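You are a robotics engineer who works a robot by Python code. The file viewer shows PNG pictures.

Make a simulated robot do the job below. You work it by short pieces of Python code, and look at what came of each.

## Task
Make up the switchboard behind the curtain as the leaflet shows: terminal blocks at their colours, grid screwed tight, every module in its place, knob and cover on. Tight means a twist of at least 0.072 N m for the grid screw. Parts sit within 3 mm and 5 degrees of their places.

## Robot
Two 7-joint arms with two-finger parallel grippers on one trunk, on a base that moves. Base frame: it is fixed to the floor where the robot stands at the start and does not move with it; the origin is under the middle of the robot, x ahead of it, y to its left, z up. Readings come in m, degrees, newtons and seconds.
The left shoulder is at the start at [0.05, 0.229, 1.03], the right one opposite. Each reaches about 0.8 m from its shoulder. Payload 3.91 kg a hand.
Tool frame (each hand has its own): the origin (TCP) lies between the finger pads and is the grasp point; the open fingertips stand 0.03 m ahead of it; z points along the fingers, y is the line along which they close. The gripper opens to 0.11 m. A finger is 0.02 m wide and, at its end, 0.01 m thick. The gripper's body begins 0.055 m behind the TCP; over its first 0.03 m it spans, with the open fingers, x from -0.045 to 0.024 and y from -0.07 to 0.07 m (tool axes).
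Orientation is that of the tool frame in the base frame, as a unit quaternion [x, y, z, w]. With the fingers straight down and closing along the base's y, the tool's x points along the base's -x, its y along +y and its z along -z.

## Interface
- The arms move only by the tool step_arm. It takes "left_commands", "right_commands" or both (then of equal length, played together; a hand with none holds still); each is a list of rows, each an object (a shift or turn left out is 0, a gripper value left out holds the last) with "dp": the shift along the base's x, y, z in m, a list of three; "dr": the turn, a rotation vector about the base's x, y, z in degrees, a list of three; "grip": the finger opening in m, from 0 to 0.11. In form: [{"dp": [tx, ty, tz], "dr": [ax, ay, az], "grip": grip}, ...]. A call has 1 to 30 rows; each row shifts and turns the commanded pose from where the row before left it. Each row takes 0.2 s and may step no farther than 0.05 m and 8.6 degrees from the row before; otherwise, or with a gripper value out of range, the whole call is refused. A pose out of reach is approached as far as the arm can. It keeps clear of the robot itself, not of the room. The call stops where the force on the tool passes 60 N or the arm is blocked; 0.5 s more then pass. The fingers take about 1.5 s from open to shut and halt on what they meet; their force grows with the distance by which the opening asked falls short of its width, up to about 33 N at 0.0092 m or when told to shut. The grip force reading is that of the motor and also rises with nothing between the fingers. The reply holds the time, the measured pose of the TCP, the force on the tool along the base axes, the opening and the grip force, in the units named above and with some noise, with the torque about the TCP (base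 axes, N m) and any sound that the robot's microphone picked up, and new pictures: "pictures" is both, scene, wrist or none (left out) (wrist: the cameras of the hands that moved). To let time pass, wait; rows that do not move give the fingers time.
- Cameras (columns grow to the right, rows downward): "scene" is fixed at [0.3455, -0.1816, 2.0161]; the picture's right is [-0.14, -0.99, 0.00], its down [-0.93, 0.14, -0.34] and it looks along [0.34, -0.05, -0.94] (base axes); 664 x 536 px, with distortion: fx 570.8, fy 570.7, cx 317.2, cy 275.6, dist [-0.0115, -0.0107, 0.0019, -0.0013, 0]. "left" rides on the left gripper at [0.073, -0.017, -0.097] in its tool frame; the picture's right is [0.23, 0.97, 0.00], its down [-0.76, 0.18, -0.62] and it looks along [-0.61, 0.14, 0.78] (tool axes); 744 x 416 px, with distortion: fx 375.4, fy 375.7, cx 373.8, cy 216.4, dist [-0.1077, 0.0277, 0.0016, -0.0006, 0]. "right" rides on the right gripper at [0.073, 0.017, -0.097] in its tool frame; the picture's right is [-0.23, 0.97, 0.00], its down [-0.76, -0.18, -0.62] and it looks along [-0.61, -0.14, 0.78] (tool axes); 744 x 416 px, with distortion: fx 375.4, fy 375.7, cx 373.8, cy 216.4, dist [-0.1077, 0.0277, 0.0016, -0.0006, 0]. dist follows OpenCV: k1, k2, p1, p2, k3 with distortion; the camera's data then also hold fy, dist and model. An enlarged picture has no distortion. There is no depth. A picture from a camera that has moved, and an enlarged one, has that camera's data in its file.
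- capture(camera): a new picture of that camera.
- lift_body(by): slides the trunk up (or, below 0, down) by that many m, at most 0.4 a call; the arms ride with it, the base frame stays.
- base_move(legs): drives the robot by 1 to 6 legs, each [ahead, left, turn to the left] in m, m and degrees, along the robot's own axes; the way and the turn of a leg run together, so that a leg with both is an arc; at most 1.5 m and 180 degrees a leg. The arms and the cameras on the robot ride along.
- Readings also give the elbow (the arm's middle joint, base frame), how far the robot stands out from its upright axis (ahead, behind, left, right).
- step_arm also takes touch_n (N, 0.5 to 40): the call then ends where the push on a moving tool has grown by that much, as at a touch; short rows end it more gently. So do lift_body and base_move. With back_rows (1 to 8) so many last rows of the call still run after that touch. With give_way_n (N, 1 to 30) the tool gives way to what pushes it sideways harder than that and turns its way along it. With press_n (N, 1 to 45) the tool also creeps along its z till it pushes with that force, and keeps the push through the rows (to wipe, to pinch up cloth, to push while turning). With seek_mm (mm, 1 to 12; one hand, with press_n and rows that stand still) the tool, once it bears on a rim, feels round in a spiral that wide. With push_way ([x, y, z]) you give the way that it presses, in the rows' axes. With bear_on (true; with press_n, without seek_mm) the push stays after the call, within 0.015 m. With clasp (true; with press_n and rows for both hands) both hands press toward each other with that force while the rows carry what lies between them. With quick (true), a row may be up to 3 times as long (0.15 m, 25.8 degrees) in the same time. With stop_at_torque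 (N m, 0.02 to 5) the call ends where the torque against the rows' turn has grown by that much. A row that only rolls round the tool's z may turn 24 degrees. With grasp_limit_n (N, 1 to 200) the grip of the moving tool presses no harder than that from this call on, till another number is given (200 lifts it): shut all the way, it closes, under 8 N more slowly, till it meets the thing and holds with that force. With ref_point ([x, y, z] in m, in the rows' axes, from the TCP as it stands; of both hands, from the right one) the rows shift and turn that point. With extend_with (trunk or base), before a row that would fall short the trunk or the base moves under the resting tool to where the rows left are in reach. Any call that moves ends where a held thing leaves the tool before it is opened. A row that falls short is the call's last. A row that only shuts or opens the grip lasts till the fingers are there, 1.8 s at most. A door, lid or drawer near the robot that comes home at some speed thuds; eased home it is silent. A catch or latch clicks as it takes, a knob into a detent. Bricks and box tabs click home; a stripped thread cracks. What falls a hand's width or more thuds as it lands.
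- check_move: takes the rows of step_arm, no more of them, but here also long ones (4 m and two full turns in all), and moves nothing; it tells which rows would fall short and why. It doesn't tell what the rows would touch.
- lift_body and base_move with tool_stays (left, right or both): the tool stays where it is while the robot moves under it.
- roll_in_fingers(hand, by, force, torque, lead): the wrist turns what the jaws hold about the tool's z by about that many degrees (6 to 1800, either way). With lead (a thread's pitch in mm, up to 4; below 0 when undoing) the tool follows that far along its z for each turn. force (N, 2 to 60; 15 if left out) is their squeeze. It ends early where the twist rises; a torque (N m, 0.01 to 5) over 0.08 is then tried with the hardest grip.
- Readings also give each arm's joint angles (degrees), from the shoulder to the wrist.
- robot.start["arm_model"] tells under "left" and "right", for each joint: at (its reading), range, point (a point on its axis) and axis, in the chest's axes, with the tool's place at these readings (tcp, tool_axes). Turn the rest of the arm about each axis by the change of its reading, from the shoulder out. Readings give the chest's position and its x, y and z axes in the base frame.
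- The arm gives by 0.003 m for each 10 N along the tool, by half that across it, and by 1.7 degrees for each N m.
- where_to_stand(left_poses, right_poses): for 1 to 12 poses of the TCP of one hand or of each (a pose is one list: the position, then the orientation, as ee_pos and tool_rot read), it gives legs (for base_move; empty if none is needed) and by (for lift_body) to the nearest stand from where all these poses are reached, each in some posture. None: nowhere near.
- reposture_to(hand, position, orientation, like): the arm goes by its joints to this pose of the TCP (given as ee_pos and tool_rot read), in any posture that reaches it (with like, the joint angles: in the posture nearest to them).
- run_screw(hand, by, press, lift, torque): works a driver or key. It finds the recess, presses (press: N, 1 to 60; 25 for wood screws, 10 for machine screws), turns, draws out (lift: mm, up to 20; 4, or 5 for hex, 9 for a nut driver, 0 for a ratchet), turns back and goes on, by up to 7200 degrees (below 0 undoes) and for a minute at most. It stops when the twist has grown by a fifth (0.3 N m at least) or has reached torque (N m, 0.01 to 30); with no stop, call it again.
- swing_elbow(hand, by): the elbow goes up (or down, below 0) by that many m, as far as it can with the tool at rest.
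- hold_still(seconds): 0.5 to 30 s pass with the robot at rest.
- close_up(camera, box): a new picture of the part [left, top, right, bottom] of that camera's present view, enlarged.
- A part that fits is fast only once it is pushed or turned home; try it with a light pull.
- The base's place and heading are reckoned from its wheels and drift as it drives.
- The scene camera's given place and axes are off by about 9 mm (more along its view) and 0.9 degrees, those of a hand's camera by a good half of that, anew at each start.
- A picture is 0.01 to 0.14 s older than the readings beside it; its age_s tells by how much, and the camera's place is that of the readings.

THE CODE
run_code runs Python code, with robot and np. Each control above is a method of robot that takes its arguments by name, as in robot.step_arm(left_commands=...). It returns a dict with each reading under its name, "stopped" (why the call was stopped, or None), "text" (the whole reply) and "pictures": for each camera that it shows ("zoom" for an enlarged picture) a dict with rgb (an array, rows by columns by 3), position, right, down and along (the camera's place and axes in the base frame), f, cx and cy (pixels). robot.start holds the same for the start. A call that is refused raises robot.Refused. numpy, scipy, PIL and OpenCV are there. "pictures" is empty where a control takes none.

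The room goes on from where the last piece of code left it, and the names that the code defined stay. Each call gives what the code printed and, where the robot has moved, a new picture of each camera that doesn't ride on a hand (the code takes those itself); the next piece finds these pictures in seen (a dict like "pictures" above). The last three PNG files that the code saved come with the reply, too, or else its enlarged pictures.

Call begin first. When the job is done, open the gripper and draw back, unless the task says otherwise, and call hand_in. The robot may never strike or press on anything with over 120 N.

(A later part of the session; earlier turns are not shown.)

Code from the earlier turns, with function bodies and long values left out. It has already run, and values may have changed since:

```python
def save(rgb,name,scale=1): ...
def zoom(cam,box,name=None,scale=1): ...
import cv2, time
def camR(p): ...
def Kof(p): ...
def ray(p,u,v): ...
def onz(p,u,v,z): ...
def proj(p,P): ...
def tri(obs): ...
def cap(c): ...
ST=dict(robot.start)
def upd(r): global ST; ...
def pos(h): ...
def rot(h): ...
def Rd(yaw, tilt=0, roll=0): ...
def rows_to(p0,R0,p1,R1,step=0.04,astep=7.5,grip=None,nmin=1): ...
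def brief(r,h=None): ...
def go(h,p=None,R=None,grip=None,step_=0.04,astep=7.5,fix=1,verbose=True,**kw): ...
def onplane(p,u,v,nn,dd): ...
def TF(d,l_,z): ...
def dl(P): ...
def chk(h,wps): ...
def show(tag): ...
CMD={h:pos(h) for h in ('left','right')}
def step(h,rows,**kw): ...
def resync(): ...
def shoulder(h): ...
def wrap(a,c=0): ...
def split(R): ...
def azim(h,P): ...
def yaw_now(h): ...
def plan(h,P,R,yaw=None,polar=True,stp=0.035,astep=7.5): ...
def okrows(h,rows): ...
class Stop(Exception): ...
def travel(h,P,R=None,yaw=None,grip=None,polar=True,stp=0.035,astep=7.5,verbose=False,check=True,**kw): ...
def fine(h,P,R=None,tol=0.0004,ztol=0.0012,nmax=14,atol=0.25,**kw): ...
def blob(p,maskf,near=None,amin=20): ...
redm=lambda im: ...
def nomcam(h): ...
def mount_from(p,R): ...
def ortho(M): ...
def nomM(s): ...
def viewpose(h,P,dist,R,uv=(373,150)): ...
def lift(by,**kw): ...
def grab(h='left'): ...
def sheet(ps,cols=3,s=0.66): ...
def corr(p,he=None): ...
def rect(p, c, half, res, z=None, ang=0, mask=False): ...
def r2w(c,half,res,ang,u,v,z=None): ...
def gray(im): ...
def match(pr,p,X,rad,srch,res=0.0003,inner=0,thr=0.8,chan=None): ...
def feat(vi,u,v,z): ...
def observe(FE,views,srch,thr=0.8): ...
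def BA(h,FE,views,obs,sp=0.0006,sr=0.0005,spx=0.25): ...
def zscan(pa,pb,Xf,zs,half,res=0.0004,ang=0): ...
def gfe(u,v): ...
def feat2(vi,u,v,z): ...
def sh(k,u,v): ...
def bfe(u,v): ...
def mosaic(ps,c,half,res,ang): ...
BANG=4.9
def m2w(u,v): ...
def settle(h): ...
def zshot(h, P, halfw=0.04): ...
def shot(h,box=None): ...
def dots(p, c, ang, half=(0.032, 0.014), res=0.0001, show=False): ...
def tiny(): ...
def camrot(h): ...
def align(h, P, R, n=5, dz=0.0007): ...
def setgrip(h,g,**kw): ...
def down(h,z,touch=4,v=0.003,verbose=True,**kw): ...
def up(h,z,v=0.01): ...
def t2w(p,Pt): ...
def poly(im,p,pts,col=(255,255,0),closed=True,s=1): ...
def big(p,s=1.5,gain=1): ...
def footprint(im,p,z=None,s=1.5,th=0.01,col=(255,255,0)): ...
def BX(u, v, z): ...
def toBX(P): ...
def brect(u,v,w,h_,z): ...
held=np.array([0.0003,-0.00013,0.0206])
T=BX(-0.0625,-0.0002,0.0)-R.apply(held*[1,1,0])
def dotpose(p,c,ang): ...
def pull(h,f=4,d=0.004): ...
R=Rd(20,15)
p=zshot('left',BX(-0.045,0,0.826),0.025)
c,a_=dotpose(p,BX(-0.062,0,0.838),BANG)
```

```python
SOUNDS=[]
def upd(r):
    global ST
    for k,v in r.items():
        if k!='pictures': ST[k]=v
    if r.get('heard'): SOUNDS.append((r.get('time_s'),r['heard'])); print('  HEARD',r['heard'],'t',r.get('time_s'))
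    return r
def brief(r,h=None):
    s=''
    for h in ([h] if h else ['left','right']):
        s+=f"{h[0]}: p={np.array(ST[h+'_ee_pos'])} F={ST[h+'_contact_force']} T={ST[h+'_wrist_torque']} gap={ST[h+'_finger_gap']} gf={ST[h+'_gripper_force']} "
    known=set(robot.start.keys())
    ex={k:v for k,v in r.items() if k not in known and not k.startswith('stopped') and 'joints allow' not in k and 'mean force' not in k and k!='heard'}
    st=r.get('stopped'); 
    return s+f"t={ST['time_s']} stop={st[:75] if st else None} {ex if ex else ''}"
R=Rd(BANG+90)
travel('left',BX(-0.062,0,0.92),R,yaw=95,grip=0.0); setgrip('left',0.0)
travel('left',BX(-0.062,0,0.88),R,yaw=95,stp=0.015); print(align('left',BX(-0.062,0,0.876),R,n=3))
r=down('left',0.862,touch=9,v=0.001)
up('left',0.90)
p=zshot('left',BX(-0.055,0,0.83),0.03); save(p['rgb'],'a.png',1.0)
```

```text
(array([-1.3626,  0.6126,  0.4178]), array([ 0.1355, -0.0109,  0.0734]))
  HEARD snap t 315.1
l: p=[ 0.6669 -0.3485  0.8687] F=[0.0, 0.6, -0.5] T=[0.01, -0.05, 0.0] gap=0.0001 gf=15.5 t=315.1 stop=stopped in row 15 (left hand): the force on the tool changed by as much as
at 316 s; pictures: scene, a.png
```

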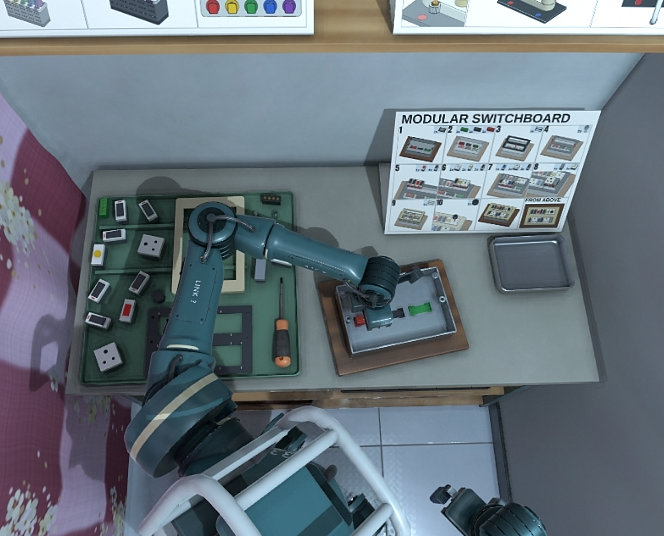

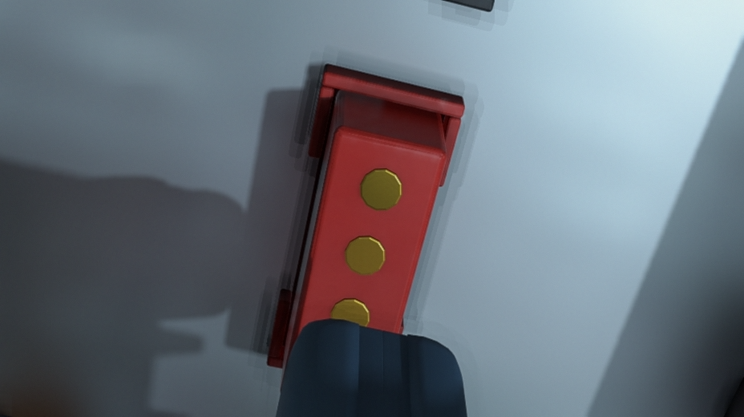

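```python
up('left',0.96,v=0.03)
def look(h,P,yaw,tilt=0,dist=0.21,halfw=0.04,uv=(373,110),grip=None,roll=0):
    R=Rd(yaw,tilt,roll); travel(h,viewpose(h,P,dist,R,uv=uv),R,yaw=yaw,grip=grip); settle(h); return zshot(h,P,halfw)
KB=m2w(887,72); KB[2]=0.8228; print(dl(KB))
travel('left',TF(0.93,-0.05,0.96),Rd(79),yaw=79,grip=0.06)
p=look('left',KB,79,halfw=0.045)
c,a_=dotpose(p,KB,-11); print(c,a_)
save(p['rgb'],'a.png',1.3); save(rect(p,KB,0.045,0.0002,ang=-7),'b.png')
```

```text
[ 0.994  -0.0485  0.8228]
[ 0.988  -0.1757  0.8226] 77.49208260165872
at 324 s; pictures: scene, a.png, b.png
```

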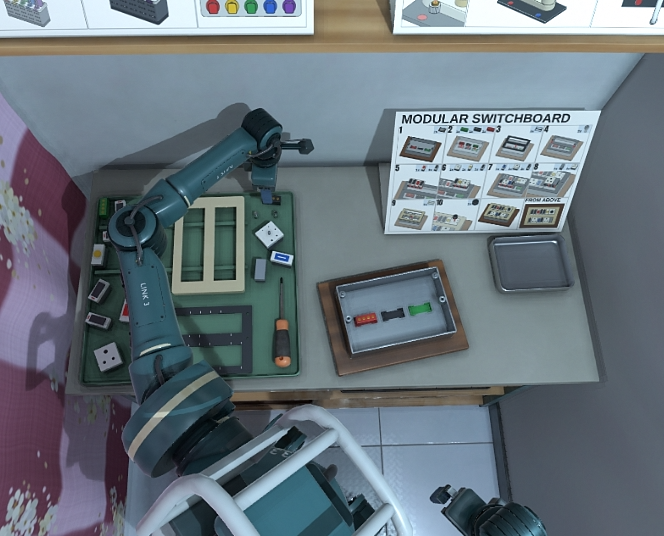

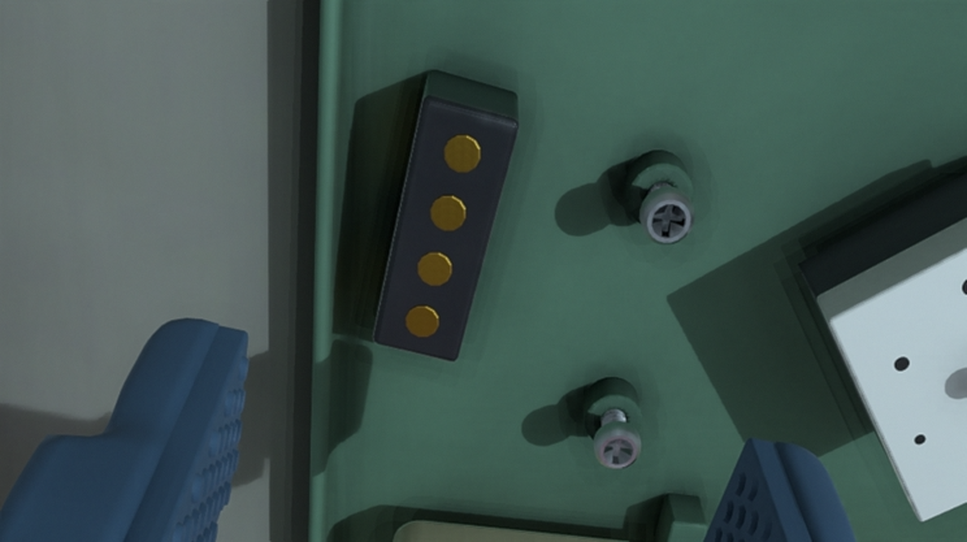

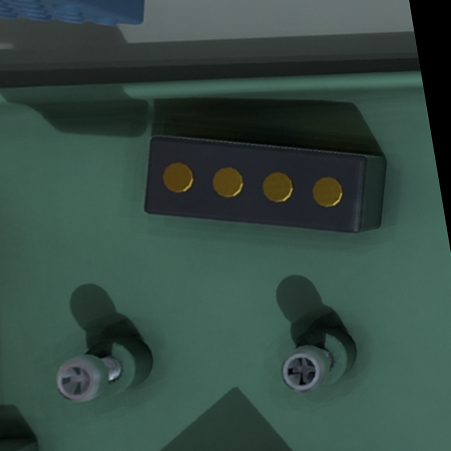

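```python
def pick_block(c,a_,yaw,ztip=0.8135,shift=0.0,gap=0.022):
    R=Rd(yaw); c=np.array(c)
    travel('left',[c[0],c[1],0.89],R,yaw=yaw,grip=gap,stp=0.02); setgrip('left',gap)
    print(align('left',[c[0],c[1],0.878],R,n=3))
    p=zshot('left',c,0.035); c2,a2=dotpose(p,c,a_-90); print('seen',c2,a2)
    if c2 is not None: c=(c+c2)/2
    print(align('left',[c[0],c[1],0.872],R,n=2))
    r=down('left',ztip+0.03,touch=3)
    if r['stopped']: save(zshot('left',c,0.035)['rgb'],'a.png',1.3); raise Stop('touch')
    r=setgrip('left',0.0,grasp_limit_n=25); print(brief(r,'left'))
    up('left',0.87,v=0.005); up('left',0.90); settle('left')
    c=pos('left')+[0,0,-0.021]; p=zshot('left',c,0.03); c2,a2=dotpose(p,p['tcpm']+[0,0,-0.021],a_-90)
    held=p['Rt'].inv().apply(c2-p['tcpm']); print('held',held*1000,a2-split(p['Rt'])[0]); save(p['rgb'],'a.png')
    return held
held=pick_block(c,a_,a_)
```

```text
(array([1.1054, 1.0988, 0.247 ]), array([-0.2236,  0.0105, -0.0522]))
seen [ 0.9882 -0.1753  0.823 ] 77.21144949960285
(array([0.6867, 0.8889, 0.369 ]), array([ 0.2   ,  0.0054, -0.0942]))
l: p=[ 0.9878 -0.1767  0.8463] F=[-0.1, -0.2, 0.3] T=[0.03, -0.03, -0.04] gap=0.0217 gf=0.0 t=332.9 stop=stopped in row 10 (left hand): the force on the tool changed by as much as  
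Traceback (most recent call last):
  File "code43", line 16, in <module>
    held=pick_block(c,a_,a_)
  File "code43", line 10, in pick_block
    if r['stopped']: save(zshot('left',c,0.035)['rgb'],'a.png',1.3); raise Stop('touch')
                                                                     ^^^^^^^^^^^^^^^^^^^
Stop: touch
at 333 s; pictures: scene, a.png
```

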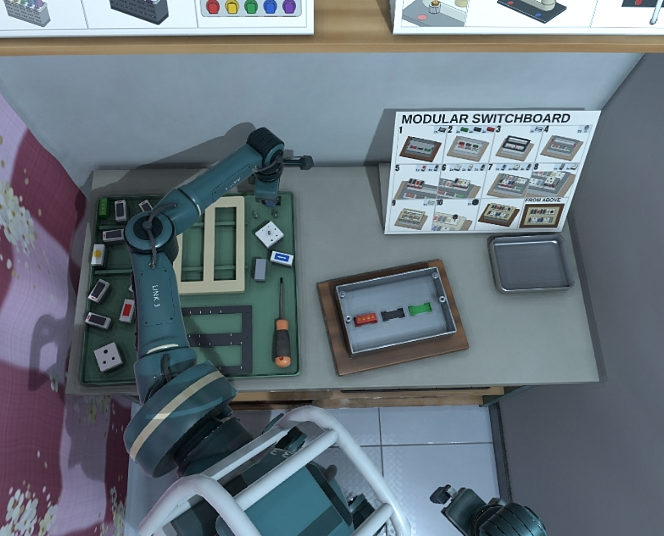

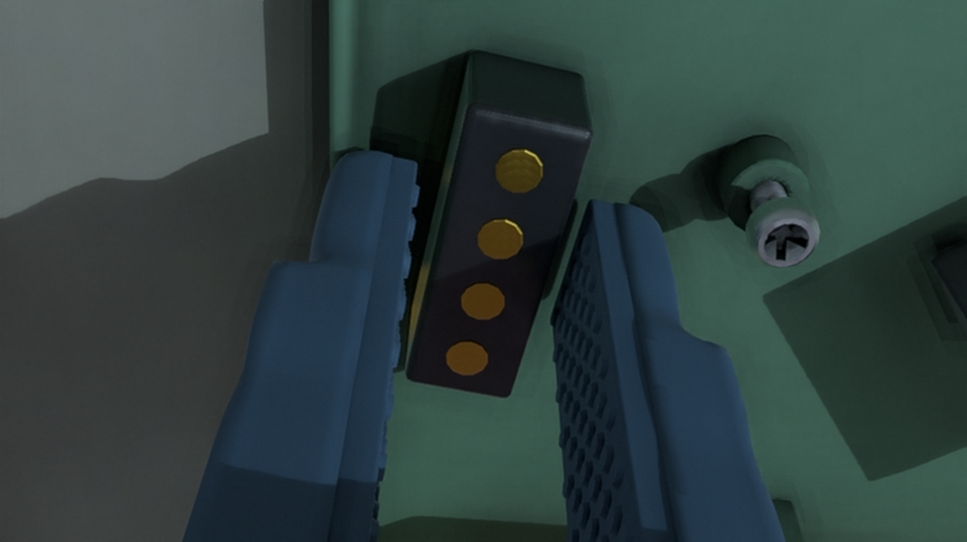

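```python
step('left',[{'dp':[-0.0005,0,0.0008]}])
r=setgrip('left',0.0,grasp_limit_n=20); print(brief(r,'left'))
up('left',0.87,v=0.004); up('left',0.90); settle('left')
c=pos('left')+[0,0,-0.024]; p=zshot('left',c,0.03); c2,a2=dotpose(p,p['tcpm']+[0,0,-0.024],a_-90)
held=p['Rt'].inv().apply(c2-p['tcpm']); print('held',held*1000,a2-split(p['Rt'])[0],ST['left_finger_gap']); save(p['rgb'],'a.png')
```

```text
l: p=[ 0.988  -0.1758  0.847 ] F=[-1.0, -1.1, -0.1] T=[0.02, 0.03, 0.0] gap=0.0151 gf=19.2 t=334.9 stop=None 
held [ 0.2578 -0.0876 22.7069] 0.04869685527137335 0.0151
at 338 s; pictures: scene, a.png
```

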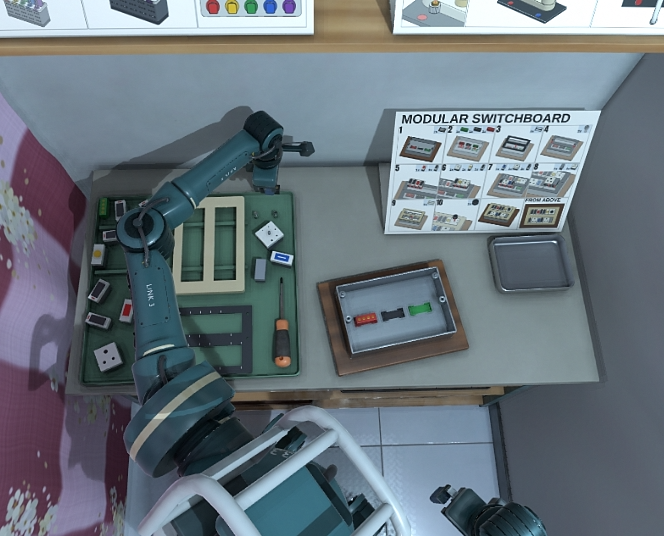

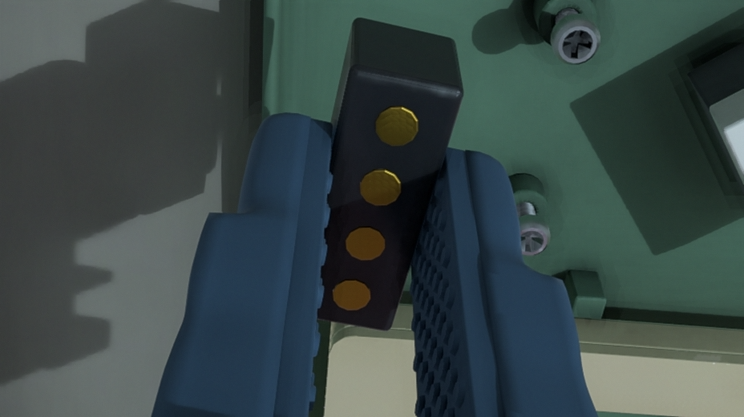

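```python
def place_block(u,held,yaw=None):
    yaw=BANG+90 if yaw is None else yaw
    up('left',0.95,v=0.03)
    R=Rd(yaw); T=BX(u,0,0.0)-R.apply(held*[1,1,0]); zseat=0.8387+held[2]
    travel('left',T+[0,0,0.95],R,yaw=yaw)
    travel('left',T+[0,0,0.89],R,yaw=yaw,stp=0.015)
    print(align('left',T+[0,0,zseat+0.011],R,n=6))
    p=zshot('left',BX(u+0.02,0,0.825),0.04); im=big(p)
    for uu in (-0.062,0,0.062): poly(im,p,brect(uu,0,0.049,0.021,0.825),s=1.5)
    save(im,'a.png'); c2,a2=dotpose(p,p['tcpm']+[0,0,-held[2]],BANG); print('block at',toBX(c2)*1000,a2)
    r=down('left',zseat-0.004,touch=8,v=0.001); print('above seat mm',(pos('left')[2]-zseat)*1000)
    p=zshot('left',BX(u+0.007,0,0.825),0.03); save(p['rgb'],'b.png'); c2,a2=dotpose(p,p['tcpm']+[0,0,-held[2]],BANG); print('block at',toBX(c2)*1000,a2)
    return r
r=place_block(0.0,held)
```

```text
(array([-0.2395,  0.5646, -0.2848]), array([ 0.0967, -0.1582,  0.0484]))
block at [ -1.7674  -0.4835 847.2679] 94.55284402996853
l: p=[ 0.6711 -0.4102  0.8673] F=[0.4, 1.0, 0.4] T=[0.07, 0.01, -0.02] gap=0.0151 gf=19.7 t=351.7 stop=stopped in row 11 (left hand): the force on the tool changed by as much as  
above seat mm 5.893124398954397
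block at [ -0.1104  -1.2161 843.3603] 94.71397617156194
at 352 s; pictures: scene, a.png, b.png
```

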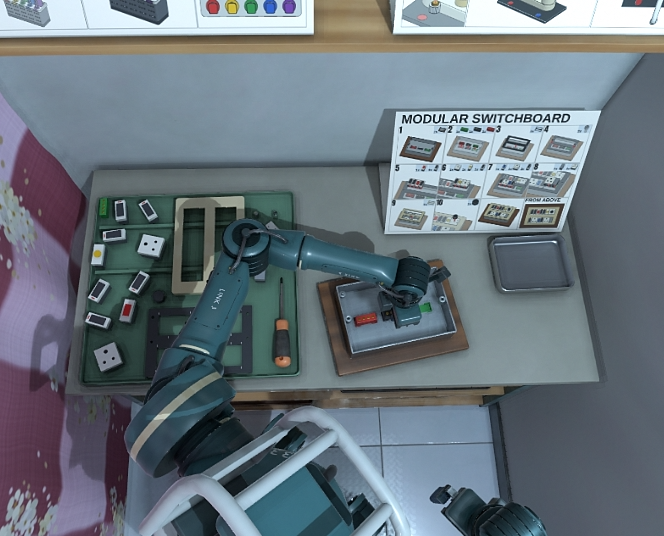

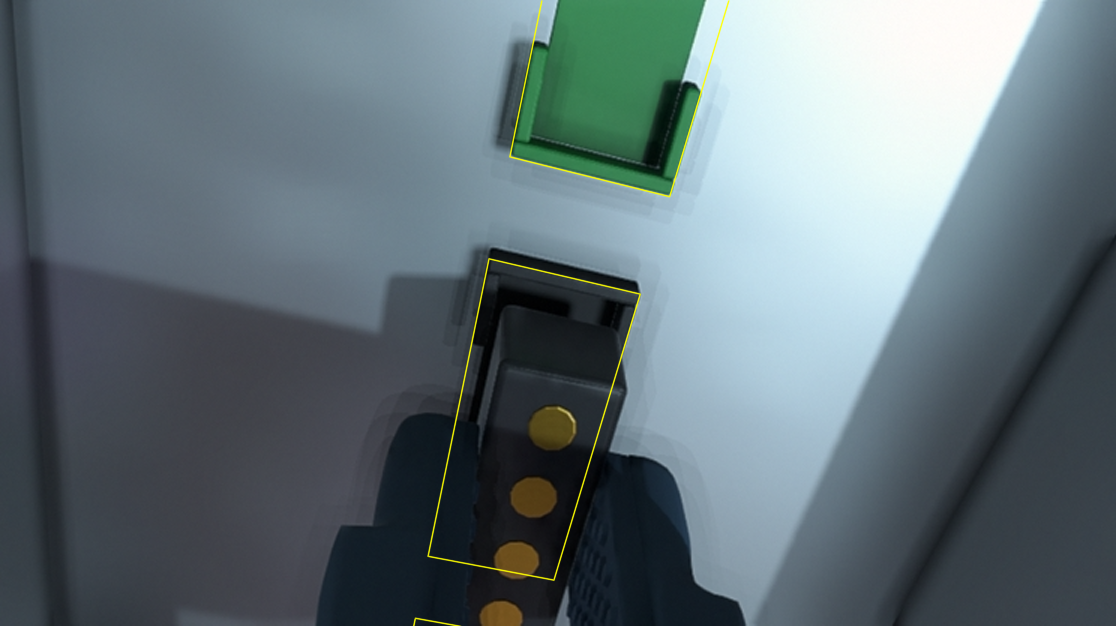

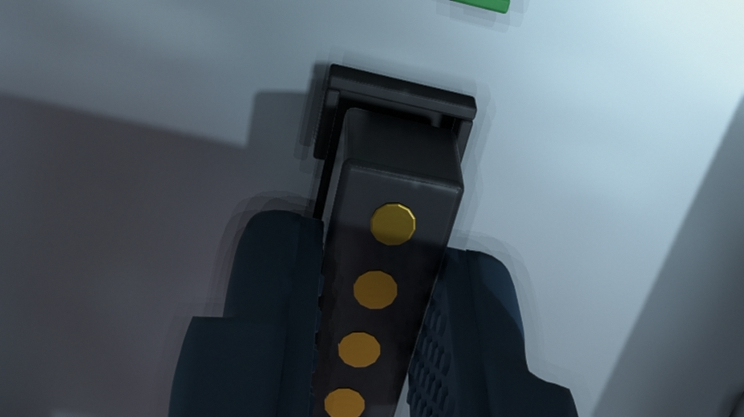

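```python
p=zshot('left',BX(0.017,0,0.826),0.018)
c2,a2=dotpose(zshot('left',BX(0.007,0,0.825),0.03),pos('left')+[0,0,-held[2]],BANG); print(p['Rt'].inv().apply(c2-p['tcpm'])*1000)
def grid_on(im,res,step_=0.001,lab=5):
    im=np.ascontiguousarray(im.astype(np.uint8)); H,W=im.shape[:2]; cx,cy=W//2,H//2; k=step_/res
    for i in range(-int(cx/k),int(cx/k)+1):
        x=int(round(cx+i*k)); cv2.line(im,(x,0),(x,12 if i%lab==0 else 5),(255,255,0),1)
        if i%lab==0: cv2.putText(im,str(i),(x-8,25),0,0.4,(255,255,0),1)
    for i in range(-int(cy/k),int(cy/k)+1):
        y=int(round(cy-i*k)); cv2.line(im,(0,y),(12 if i%lab==0 else 5,y),(255,255,0),1)
        if i%lab==0: cv2.putText(im,str(i),(14,y+4),0,0.4,(255,255,0),1)
    return im
save(grid_on(np.clip(rect(p,BX(0.02,0,0.825),0.014,0.00005,ang=BANG)*2.0,0,255),0.00005),'a.png')
```

```text
[-0.0121 -0.0392 23.1498]
at 352 s; pictures: a.png
```

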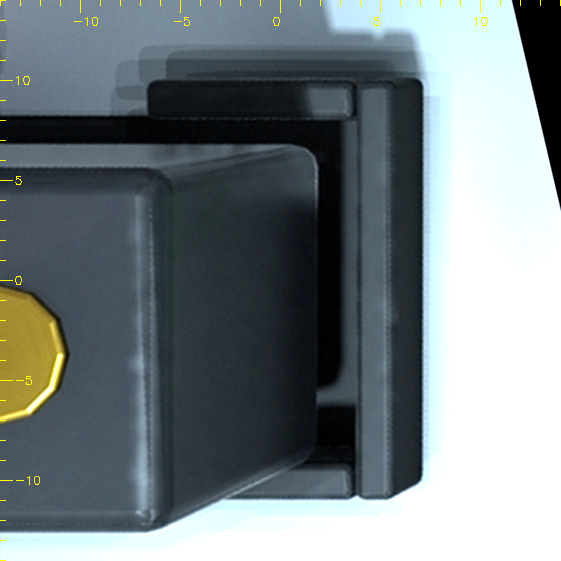

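```python
def bd(du,dv,dz=0): return (BX(du,dv,dz)-BX(0,0,0))
step('left',[{'dp':[0,0,0.0008]}]*2)
step('left',[{'dp':bd(0.00065,0.00035).tolist()}]*2+[{'dp':[0,0,0.0005]},{'dp':[0,0,-0.0005]}])
r=down('left',0.858,touch=8,v=0.001); print(pos('left')[2]-0.8387-0.0231)
p=zshot('left',BX(0.017,0,0.826),0.018)
save(grid_on(np.clip(rect(p,BX(0.02,0,0.825),0.014,0.00005,ang=BANG)*2.0,0,255),0.00005),'a.png')
```

```text
HEARD snap t 356.0
l: p=[ 0.6717 -0.4104  0.8613] F=[0.0, 1.7, -0.3] T=[-0.07, -0.09, -0.02] gap=0.0151 gf=19.0 t=356.0 stop=stopped in row 11 (left hand): the force on the tool changed by as much as  
-0.0005000000000000455
at 356 s; pictures: scene, a.png
```

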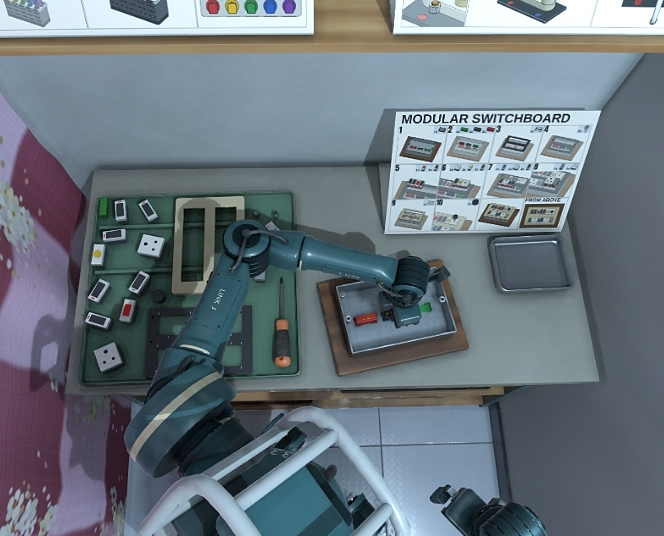

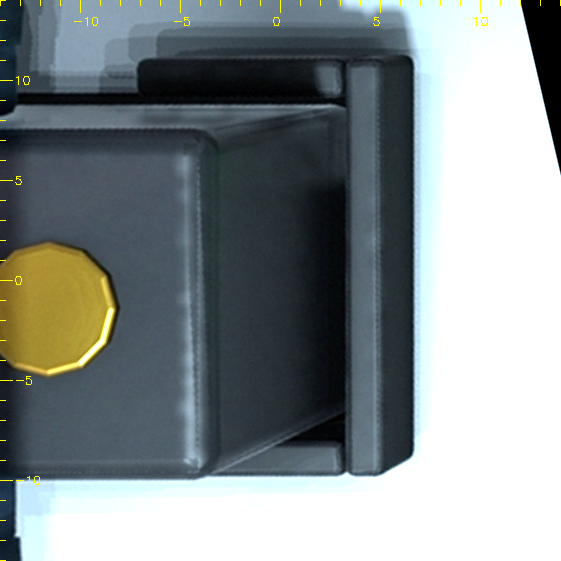

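```python
setgrip('left',0.024); up('left',0.90); up('left',0.96,v=0.03)
GB=m2w(130,112); GB[2]=0.8228; print(dl(GB))
travel('left',TF(0.93,0.3,0.96),Rd(-3),yaw=-3,grip=0.06)
p=look('left',GB,-3,halfw=0.045)
c,a_=dotpose(p,GB,-93); print(c,a_,ST['left_joint angles'])
save(p['rgb'],'a.png',1.0); save(grid_on(rect(p,GB,0.045,0.0002,ang=-7),0.0002,0.002),'b.png')
```

```text
[0.974  0.33   0.8228]
Traceback (most recent call last):
  File "code48", line 5, in <module>
    p=look('left',GB,-3,halfw=0.045)
  File "code42", line 4, in look
    R=Rd(yaw,tilt,roll); travel(h,viewpose(h,P,dist,R,uv=uv),R,yaw=yaw,grip=grip); settle(h); return zshot(h,P,halfw)
                         ~~~~~~^^^^^^^^^^^^^^^^^^^^^^^^^^^^^^^^^^^^^^^^^^^^^^^^^^
  File "code19", line 53, in travel
    if not ok: raise Stop('unreachable: '+t)
               ^^^^^^^^^^^^^^^^^^^^^^^^^^^^^
Stop: unreachable: left hand would fall short: row 2 (row 2: joint 7 at its end (1 is at the shoulder); short by 0.018 m and 0.0 degrees; another posture of the arm reaches the last pose; with extend_with the robot looks for a place from which the rows are in reach)
at 364 s; pictures: scene
```

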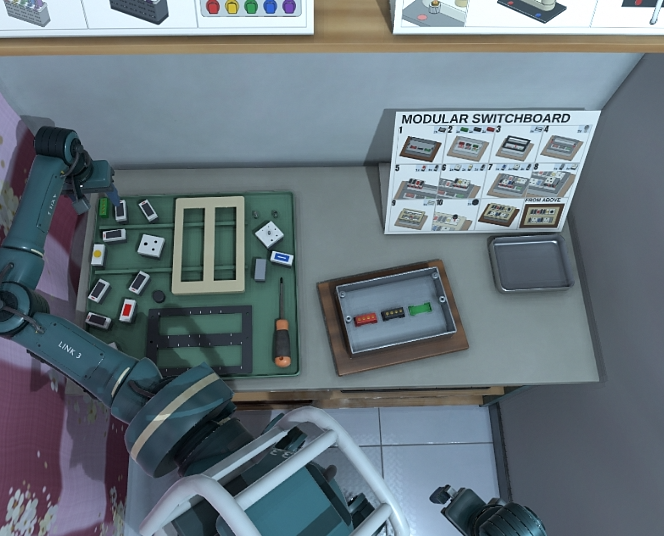

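```python
print(ST['left_joint angles'],dl(ST['left_elbow']),dl(pos('left')))
p=zshot('left',GB,0.045); c,a_=dotpose(p,GB,-93); print(c,a_,dl(c) if c is not None else None)
save(p['rgb'],'a.png',1.0); save(grid_on(rect(p,GB,0.045,0.0002,ang=-7),0.0002,0.002),'b.png')
for yaw in (-3,177):
    for tilt in (0,8,-8):
        print(yaw,tilt,okrows('left',plan('left',[GB[0],GB[1],0.85],Rd(yaw,tilt),yaw))[1][:160])
```

```text
[83.9, 109.4, -80.5, 73.6, -88.7, 93.9, -166.0] [0.6339 0.33   1.1274] [0.9294 0.2988 0.9603]
[1.0127 0.2128 0.8228] -3.1079625384060376 [0.9792 0.3346 0.8228]
-3 0 left hand would fall short: row 3, 4 (row 3: joint 7 at its end (1 is at the shoulder); short by 0.014 m and 0.0 degrees; another posture of the arm reaches the
-3 8 left hand would fall short: row 4 (row 4: joint 7 at its end (1 is at the shoulder); short by 0.009 m and 1.0 degrees; another posture of the arm reaches the la
-3 -8 left hand would fall short: row 3, 4 (row 3: joint 7 at its end (1 is at the shoulder); short by 0.032 m and 2.0 degrees; another posture of the arm reaches the
177 0 every row is in reach
177 8 every row is in reach
177 -8 every row is in reach
at 364 s; pictures: scene, a.png, b.png
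```

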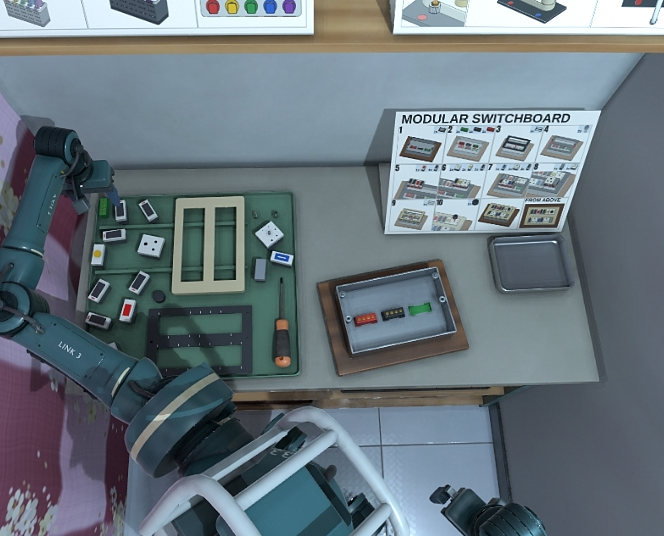

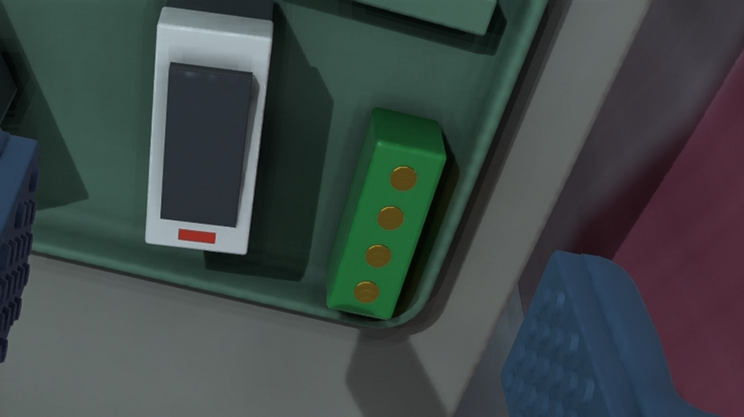

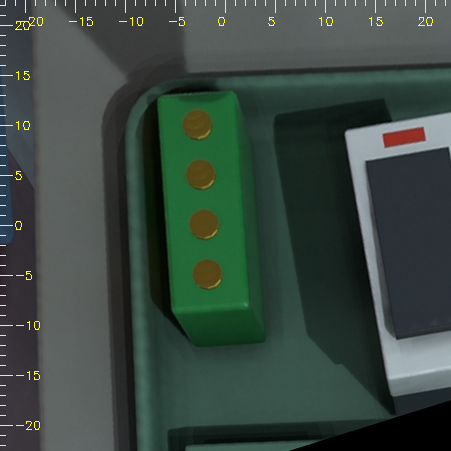

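```python
GB=c.copy(); GBa=a_
travel('left',TF(0.9,0.2,0.95),Rd(60),yaw=60); settle('left')
p=corr(shot('left')); save(p['rgb'],'a.png')
save(grid_on(rect(p,TF(1.05,0.22,0.80),0.08,0.0004,ang=-7),0.0004,0.002),'b.png')
```

```text
at 367 s; pictures: scene, a.png, b.png
```

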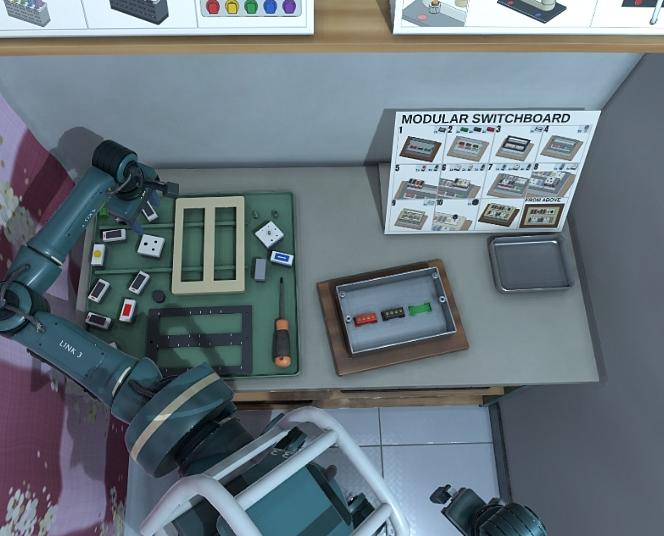

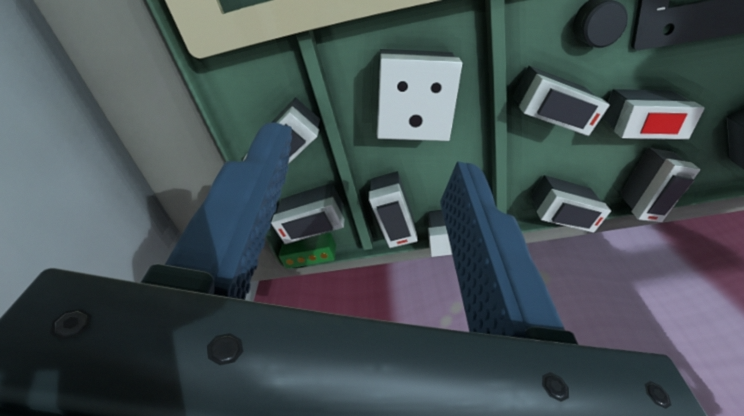

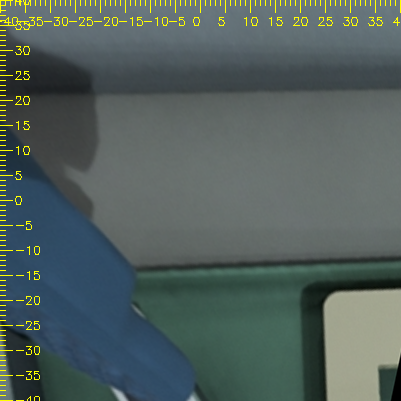

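```python
ya=GBa+180; R=Rd(ya,-3); ax=np.array([np.cos(np.radians(GBa)),np.sin(np.radians(GBa)),0])
tip=GB-0.008*ax; tip[2]=0.8172; Pg=tip-R.apply([0,0,0.03])
travel('left',TF(0.9,0.28,0.93),R,yaw=177,grip=0.024)
travel('left',Pg+[0,0,0.04],R,yaw=177,stp=0.006,touch_n=4,verbose=True)
print(align('left',Pg+[0,0,0.026],R,n=4))
p=zshot('left',GB,0.035); c2,a2=dotpose(p,GB,GBa-90); print(c2,a2); im=big(p,1.2); footprint(im,p,0.8223,s=1.2); save(im,'a.png')
```

```text
l: p=[1.0031 0.2134 0.8889] F=[0.0, 0.7, -1.0] T=[-0.02, -0.03, 0.02] gap=0.0241 gf=0.1 t=375.1 stop=None  err=1.7
(array([ 0.4533,  0.764 , -0.0956]), array([ 0.0053, -0.1027, -0.1922]))
[1.0129 0.213  0.8229] -3.097444105460769
at 379 s; pictures: scene, a.png
```

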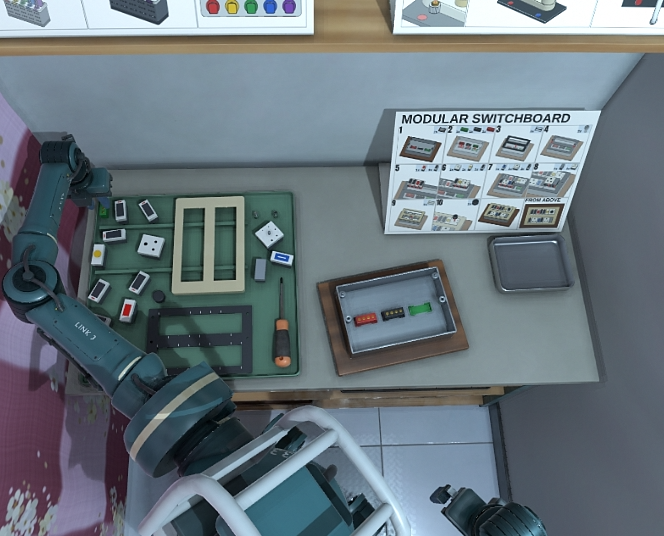

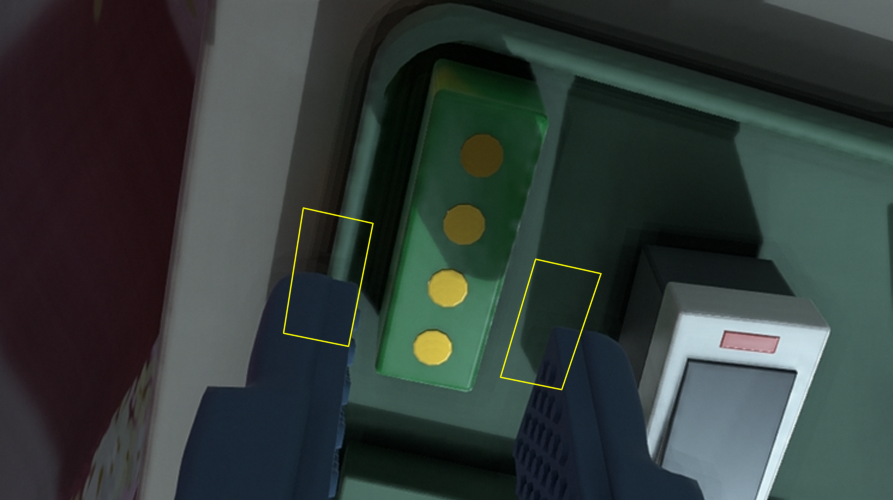

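```python
r=down('left',Pg[2],touch=3)
if r['stopped']: step('left',[{'dp':[0,0,0.0008]}])
r=setgrip('left',0.0,grasp_limit_n=20); print(brief(r,'left'))
up('left',0.87,v=0.004); up('left',0.90); settle('left')
c=pos('left')+0.008*ax+[0,0,-0.024]; p=zshot('left',c,0.03); c2,a2=dotpose(p,c,GBa-90)
held=p['Rt'].inv().apply(c2-p['tcpm']); print('held',held*1000,a2-split(p['Rt'])[0],ST['left_finger_gap']); save(p['rgb'],'a.png')
STG=TF(0.90,-0.19,0.80)
travel('left',TF(0.92,0.28,0.92),R,yaw=177,stp=0.02)
R=Rd(95,-3); T=STG-R.apply(held*[1,1,0])*[1,1,0]
travel('left',[T[0],T[1],0.92],R,yaw=95,stp=0.025)
travel('left',[T[0],T[1],0.86],R,yaw=95,stp=0.015)
r=down('left',0.838,touch=2.5,v=0.002)
setgrip('left',0.026); up('left',0.88)
p=zshot('left',STG+[0,0,0.019],0.035); c,a_=dotpose(p,STG+[0,0,0.019],5); print(c,a_); save(p['rgb'],'b.png')
```

```text
l: p=[1.0041 0.2138 0.8474] F=[1.2, 0.2, -0.4] T=[-0.02, -0.01, -0.02] gap=0.0241 gf=0.0 t=381.1 stop=None 
l: p=[1.0041 0.2138 0.8474] F=[-0.8, -0.4, 1.1] T=[0.0, -0.01, 0.04] gap=0.015 gf=19.0 t=382.4 stop=None 
held [ 8.3343 -0.0969 24.2556] 179.90831984867452 0.015
l: p=[ 0.87   -0.2898  0.8421] F=[0.2, -0.4, 0.5] T=[0.01, -0.02, 0.03] gap=0.015 gf=19.2 t=395.7 stop=stopped in row 12 (left hand): the force on the tool changed by as much as  
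[ 0.8702 -0.2991  0.8184] 94.9149381857264
at 398 s; pictures: scene, a.png, b.png
```

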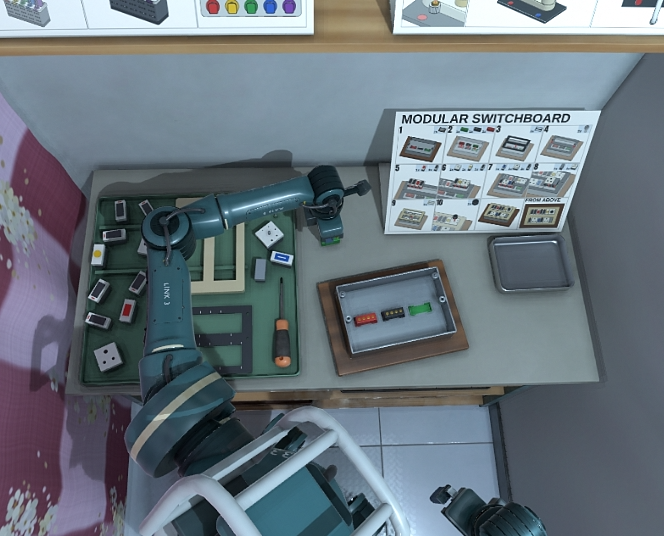

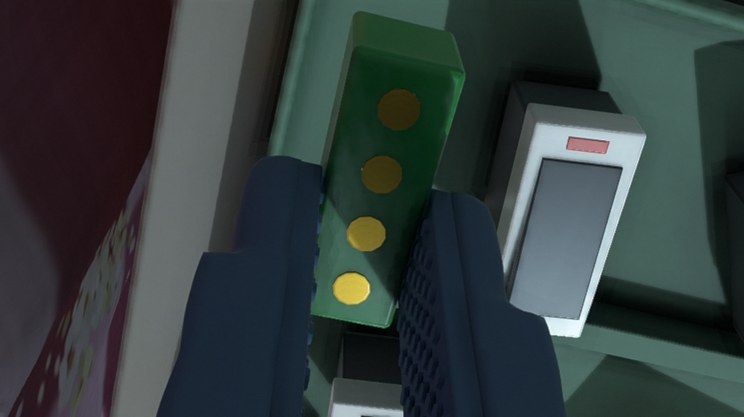

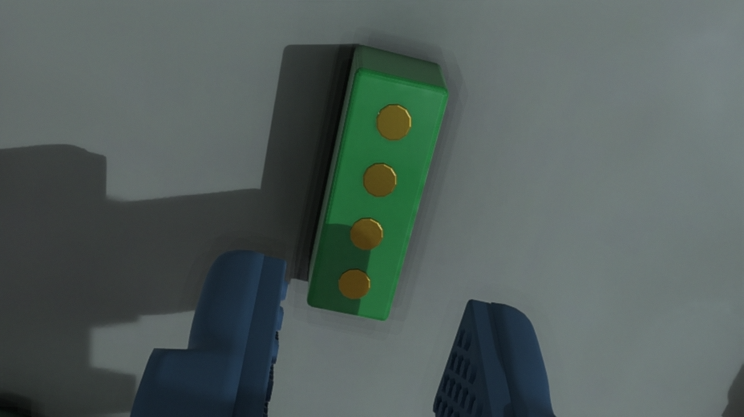

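```python
held=pick_block(c,a_,a_,ztip=0.809,gap=0.024)
up('left',0.95,v=0.03)
R=Rd(BANG+90); T=BX(0.0629,0,0.0)-R.apply(held*[1,1,0]); zseat=0.8387+held[2]
travel('left',T+[0,0,0.95],R,yaw=95); travel('left',T+[0,0,0.89],R,yaw=95,stp=0.015)
print(align('left',T+[0,0,zseat+0.009],R,n=5))
def blockview(u):
    p=zshot('left',BX(u+0.017,0,0.826),0.018); p2=dict(p)
    c0=BX(u+0.02,0,0.825); im=np.ascontiguousarray(np.clip(rect(p,c0,0.014,0.00005,ang=BANG)*1.3,0,255).astype(np.uint8))
    Q=toBX(t2w(p,held+np.array([[0.022,0.008,0.0187],[0.022,-0.008,0.0187],[-0.022,-0.008,0.0187],[-0.022,0.008,0.0187]])))
    pts=np.c_[280+(Q[:,0]-u-0.02)/0.00005,280-Q[:,1]/0.00005]; cv2.polylines(im,[np.round(pts).astype(np.int32)],True,(255,0,255),1); print(Q[:2]*1000)
    save(grid_on(im,0.00005),'a.png')
blockview(0.062)
```

```text
(array([-0.3257, -0.2744, -0.2485]), array([0.2239, 0.0453, 0.0133]))
seen [ 0.8707 -0.2992  0.8183] 95.03268020694308
(array([ 0.4956, -0.9043,  0.4227]), array([-0.3039, -0.4004,  0.1103]))
l: p=[ 0.8698 -0.2995  0.8395] F=[0.1, 0.9, 0.5] T=[0.03, 0.0, -0.02] gap=0.0241 gf=0.0 t=406.4 stop=None 
l: p=[ 0.8699 -0.2988  0.8403] F=[-0.1, -0.1, 0.1] T=[0.01, 0.01, 0.02] gap=0.015 gf=21.9 t=408.0 stop=None 
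held [ 0.5808 -0.0361 20.5422] 359.9852395641124
(array([ 0.3668,  0.4648, -0.8162]), array([ 0.0808, -0.1293,  0.0134]))
[[ 84.5139  -7.693  828.2302]
 [ 84.5177   8.3069 828.1923]]
at 420 s; pictures: scene, a.png
```

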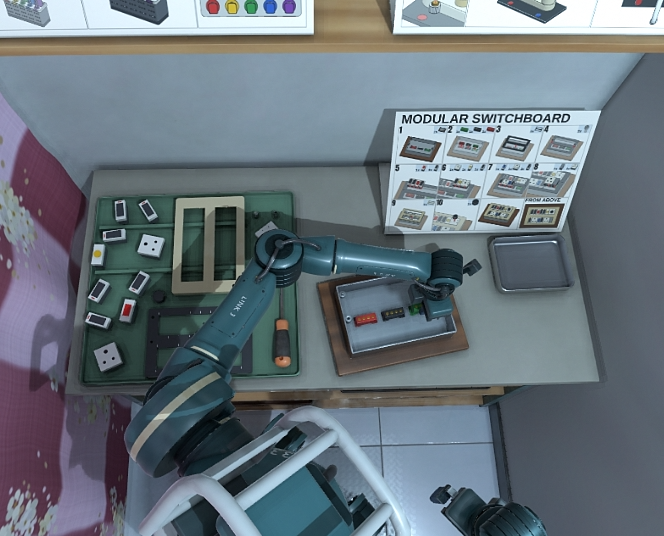

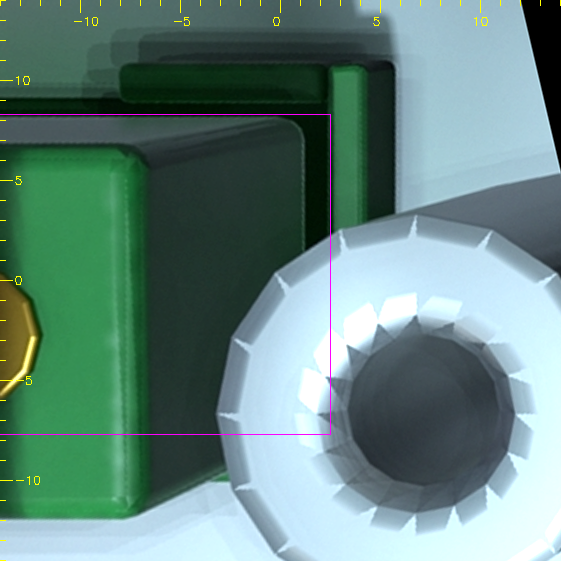

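```python
step('left',[{'dp':bd(-0.0005,0).tolist()},{'dp':[0,0,0.0005]},{'dp':[0,0,-0.0005]}])
r=down('left',zseat-0.004,touch=8,v=0.001); print('above seat',(pos('left')[2]-zseat)*1000)
blockview(0.062)
```

```text
HEARD snap t 424.3
l: p=[ 0.6768 -0.4713  0.8602] F=[-0.2, 2.3, 2.5] T=[0.13, 0.03, 0.03] gap=0.015 gf=21.8 t=424.3 stop=stopped in row 14 (left hand): the force on the tool changed by as much as  
above seat 0.9577524295186768
[[ 84.2868  -8.2615 820.7419]
 [ 84.2656   7.7385 820.7074]]
at 424 s; pictures: scene, a.png
```

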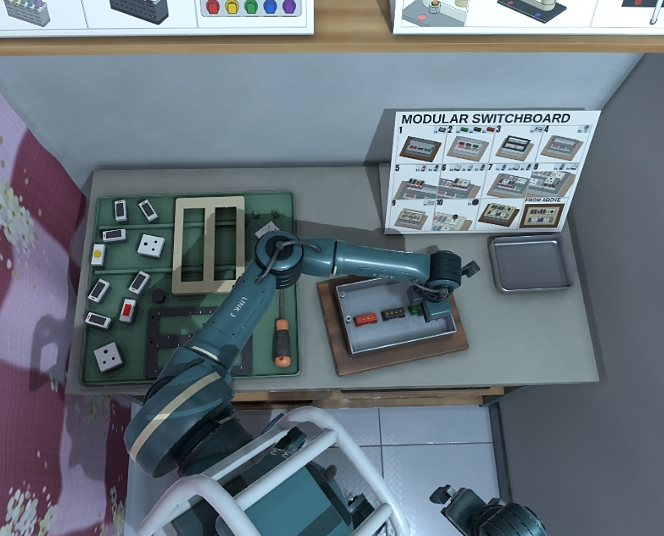

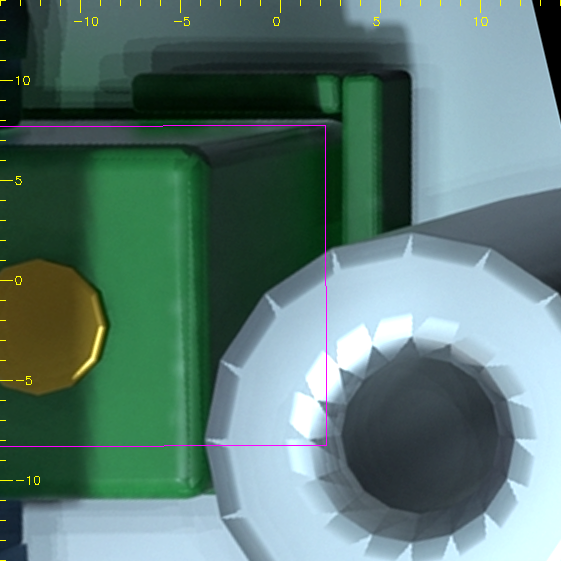

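```python
setgrip('left',0.024); up('left',0.90); up('left',0.95,v=0.03)
PV={}
p=look('left',BX(0,0,0.84),4.9,tilt=-15,dist=0.25,halfw=0.065,uv=(373,130),grip=0.11)
for u in (-0.062,0,0.062):
    c,a_=dotpose(p,BX(u,0,0.8387),BANG); print(toBX(c)*1000,a_)
save(p['rgb'],'a.png')
ims=[]
for nm,(u,v) in dict(pl=(-0.1025,0.055),pr=(0.1025,0.055)).items():
    for yaw,tilt in ((4.9,-15),(4.9,25)):
        p=look('left',BX(u,v,0.866),yaw,tilt=tilt,dist=0.2,halfw=0.012,uv=(373,110)); PV[nm,tilt]=p
        ims.append(grid_on(rect(p,BX(u,v+0.003,0.865),0.012,0.00008,ang=BANG),0.00008))
save(np.hstack(ims),'b.png'); print([toBX(p['position']) for p in PV.values()])
```

```text
[-61.9705   0.2065 838.4509] 94.81005365744993
[ -0.0311   0.1979 838.2007] 94.87351847744311
[ 61.9931   0.0789 838.1522] 95.0112758559847
[array([-0.0858,  0.0293,  1.0586]), array([-0.0861, -0.0867,  0.9969]), array([0.1207, 0.0299, 1.0581]), array([ 0.1181, -0.0867,  0.9959])]
at 440 s; pictures: scene, a.png, b.png
```

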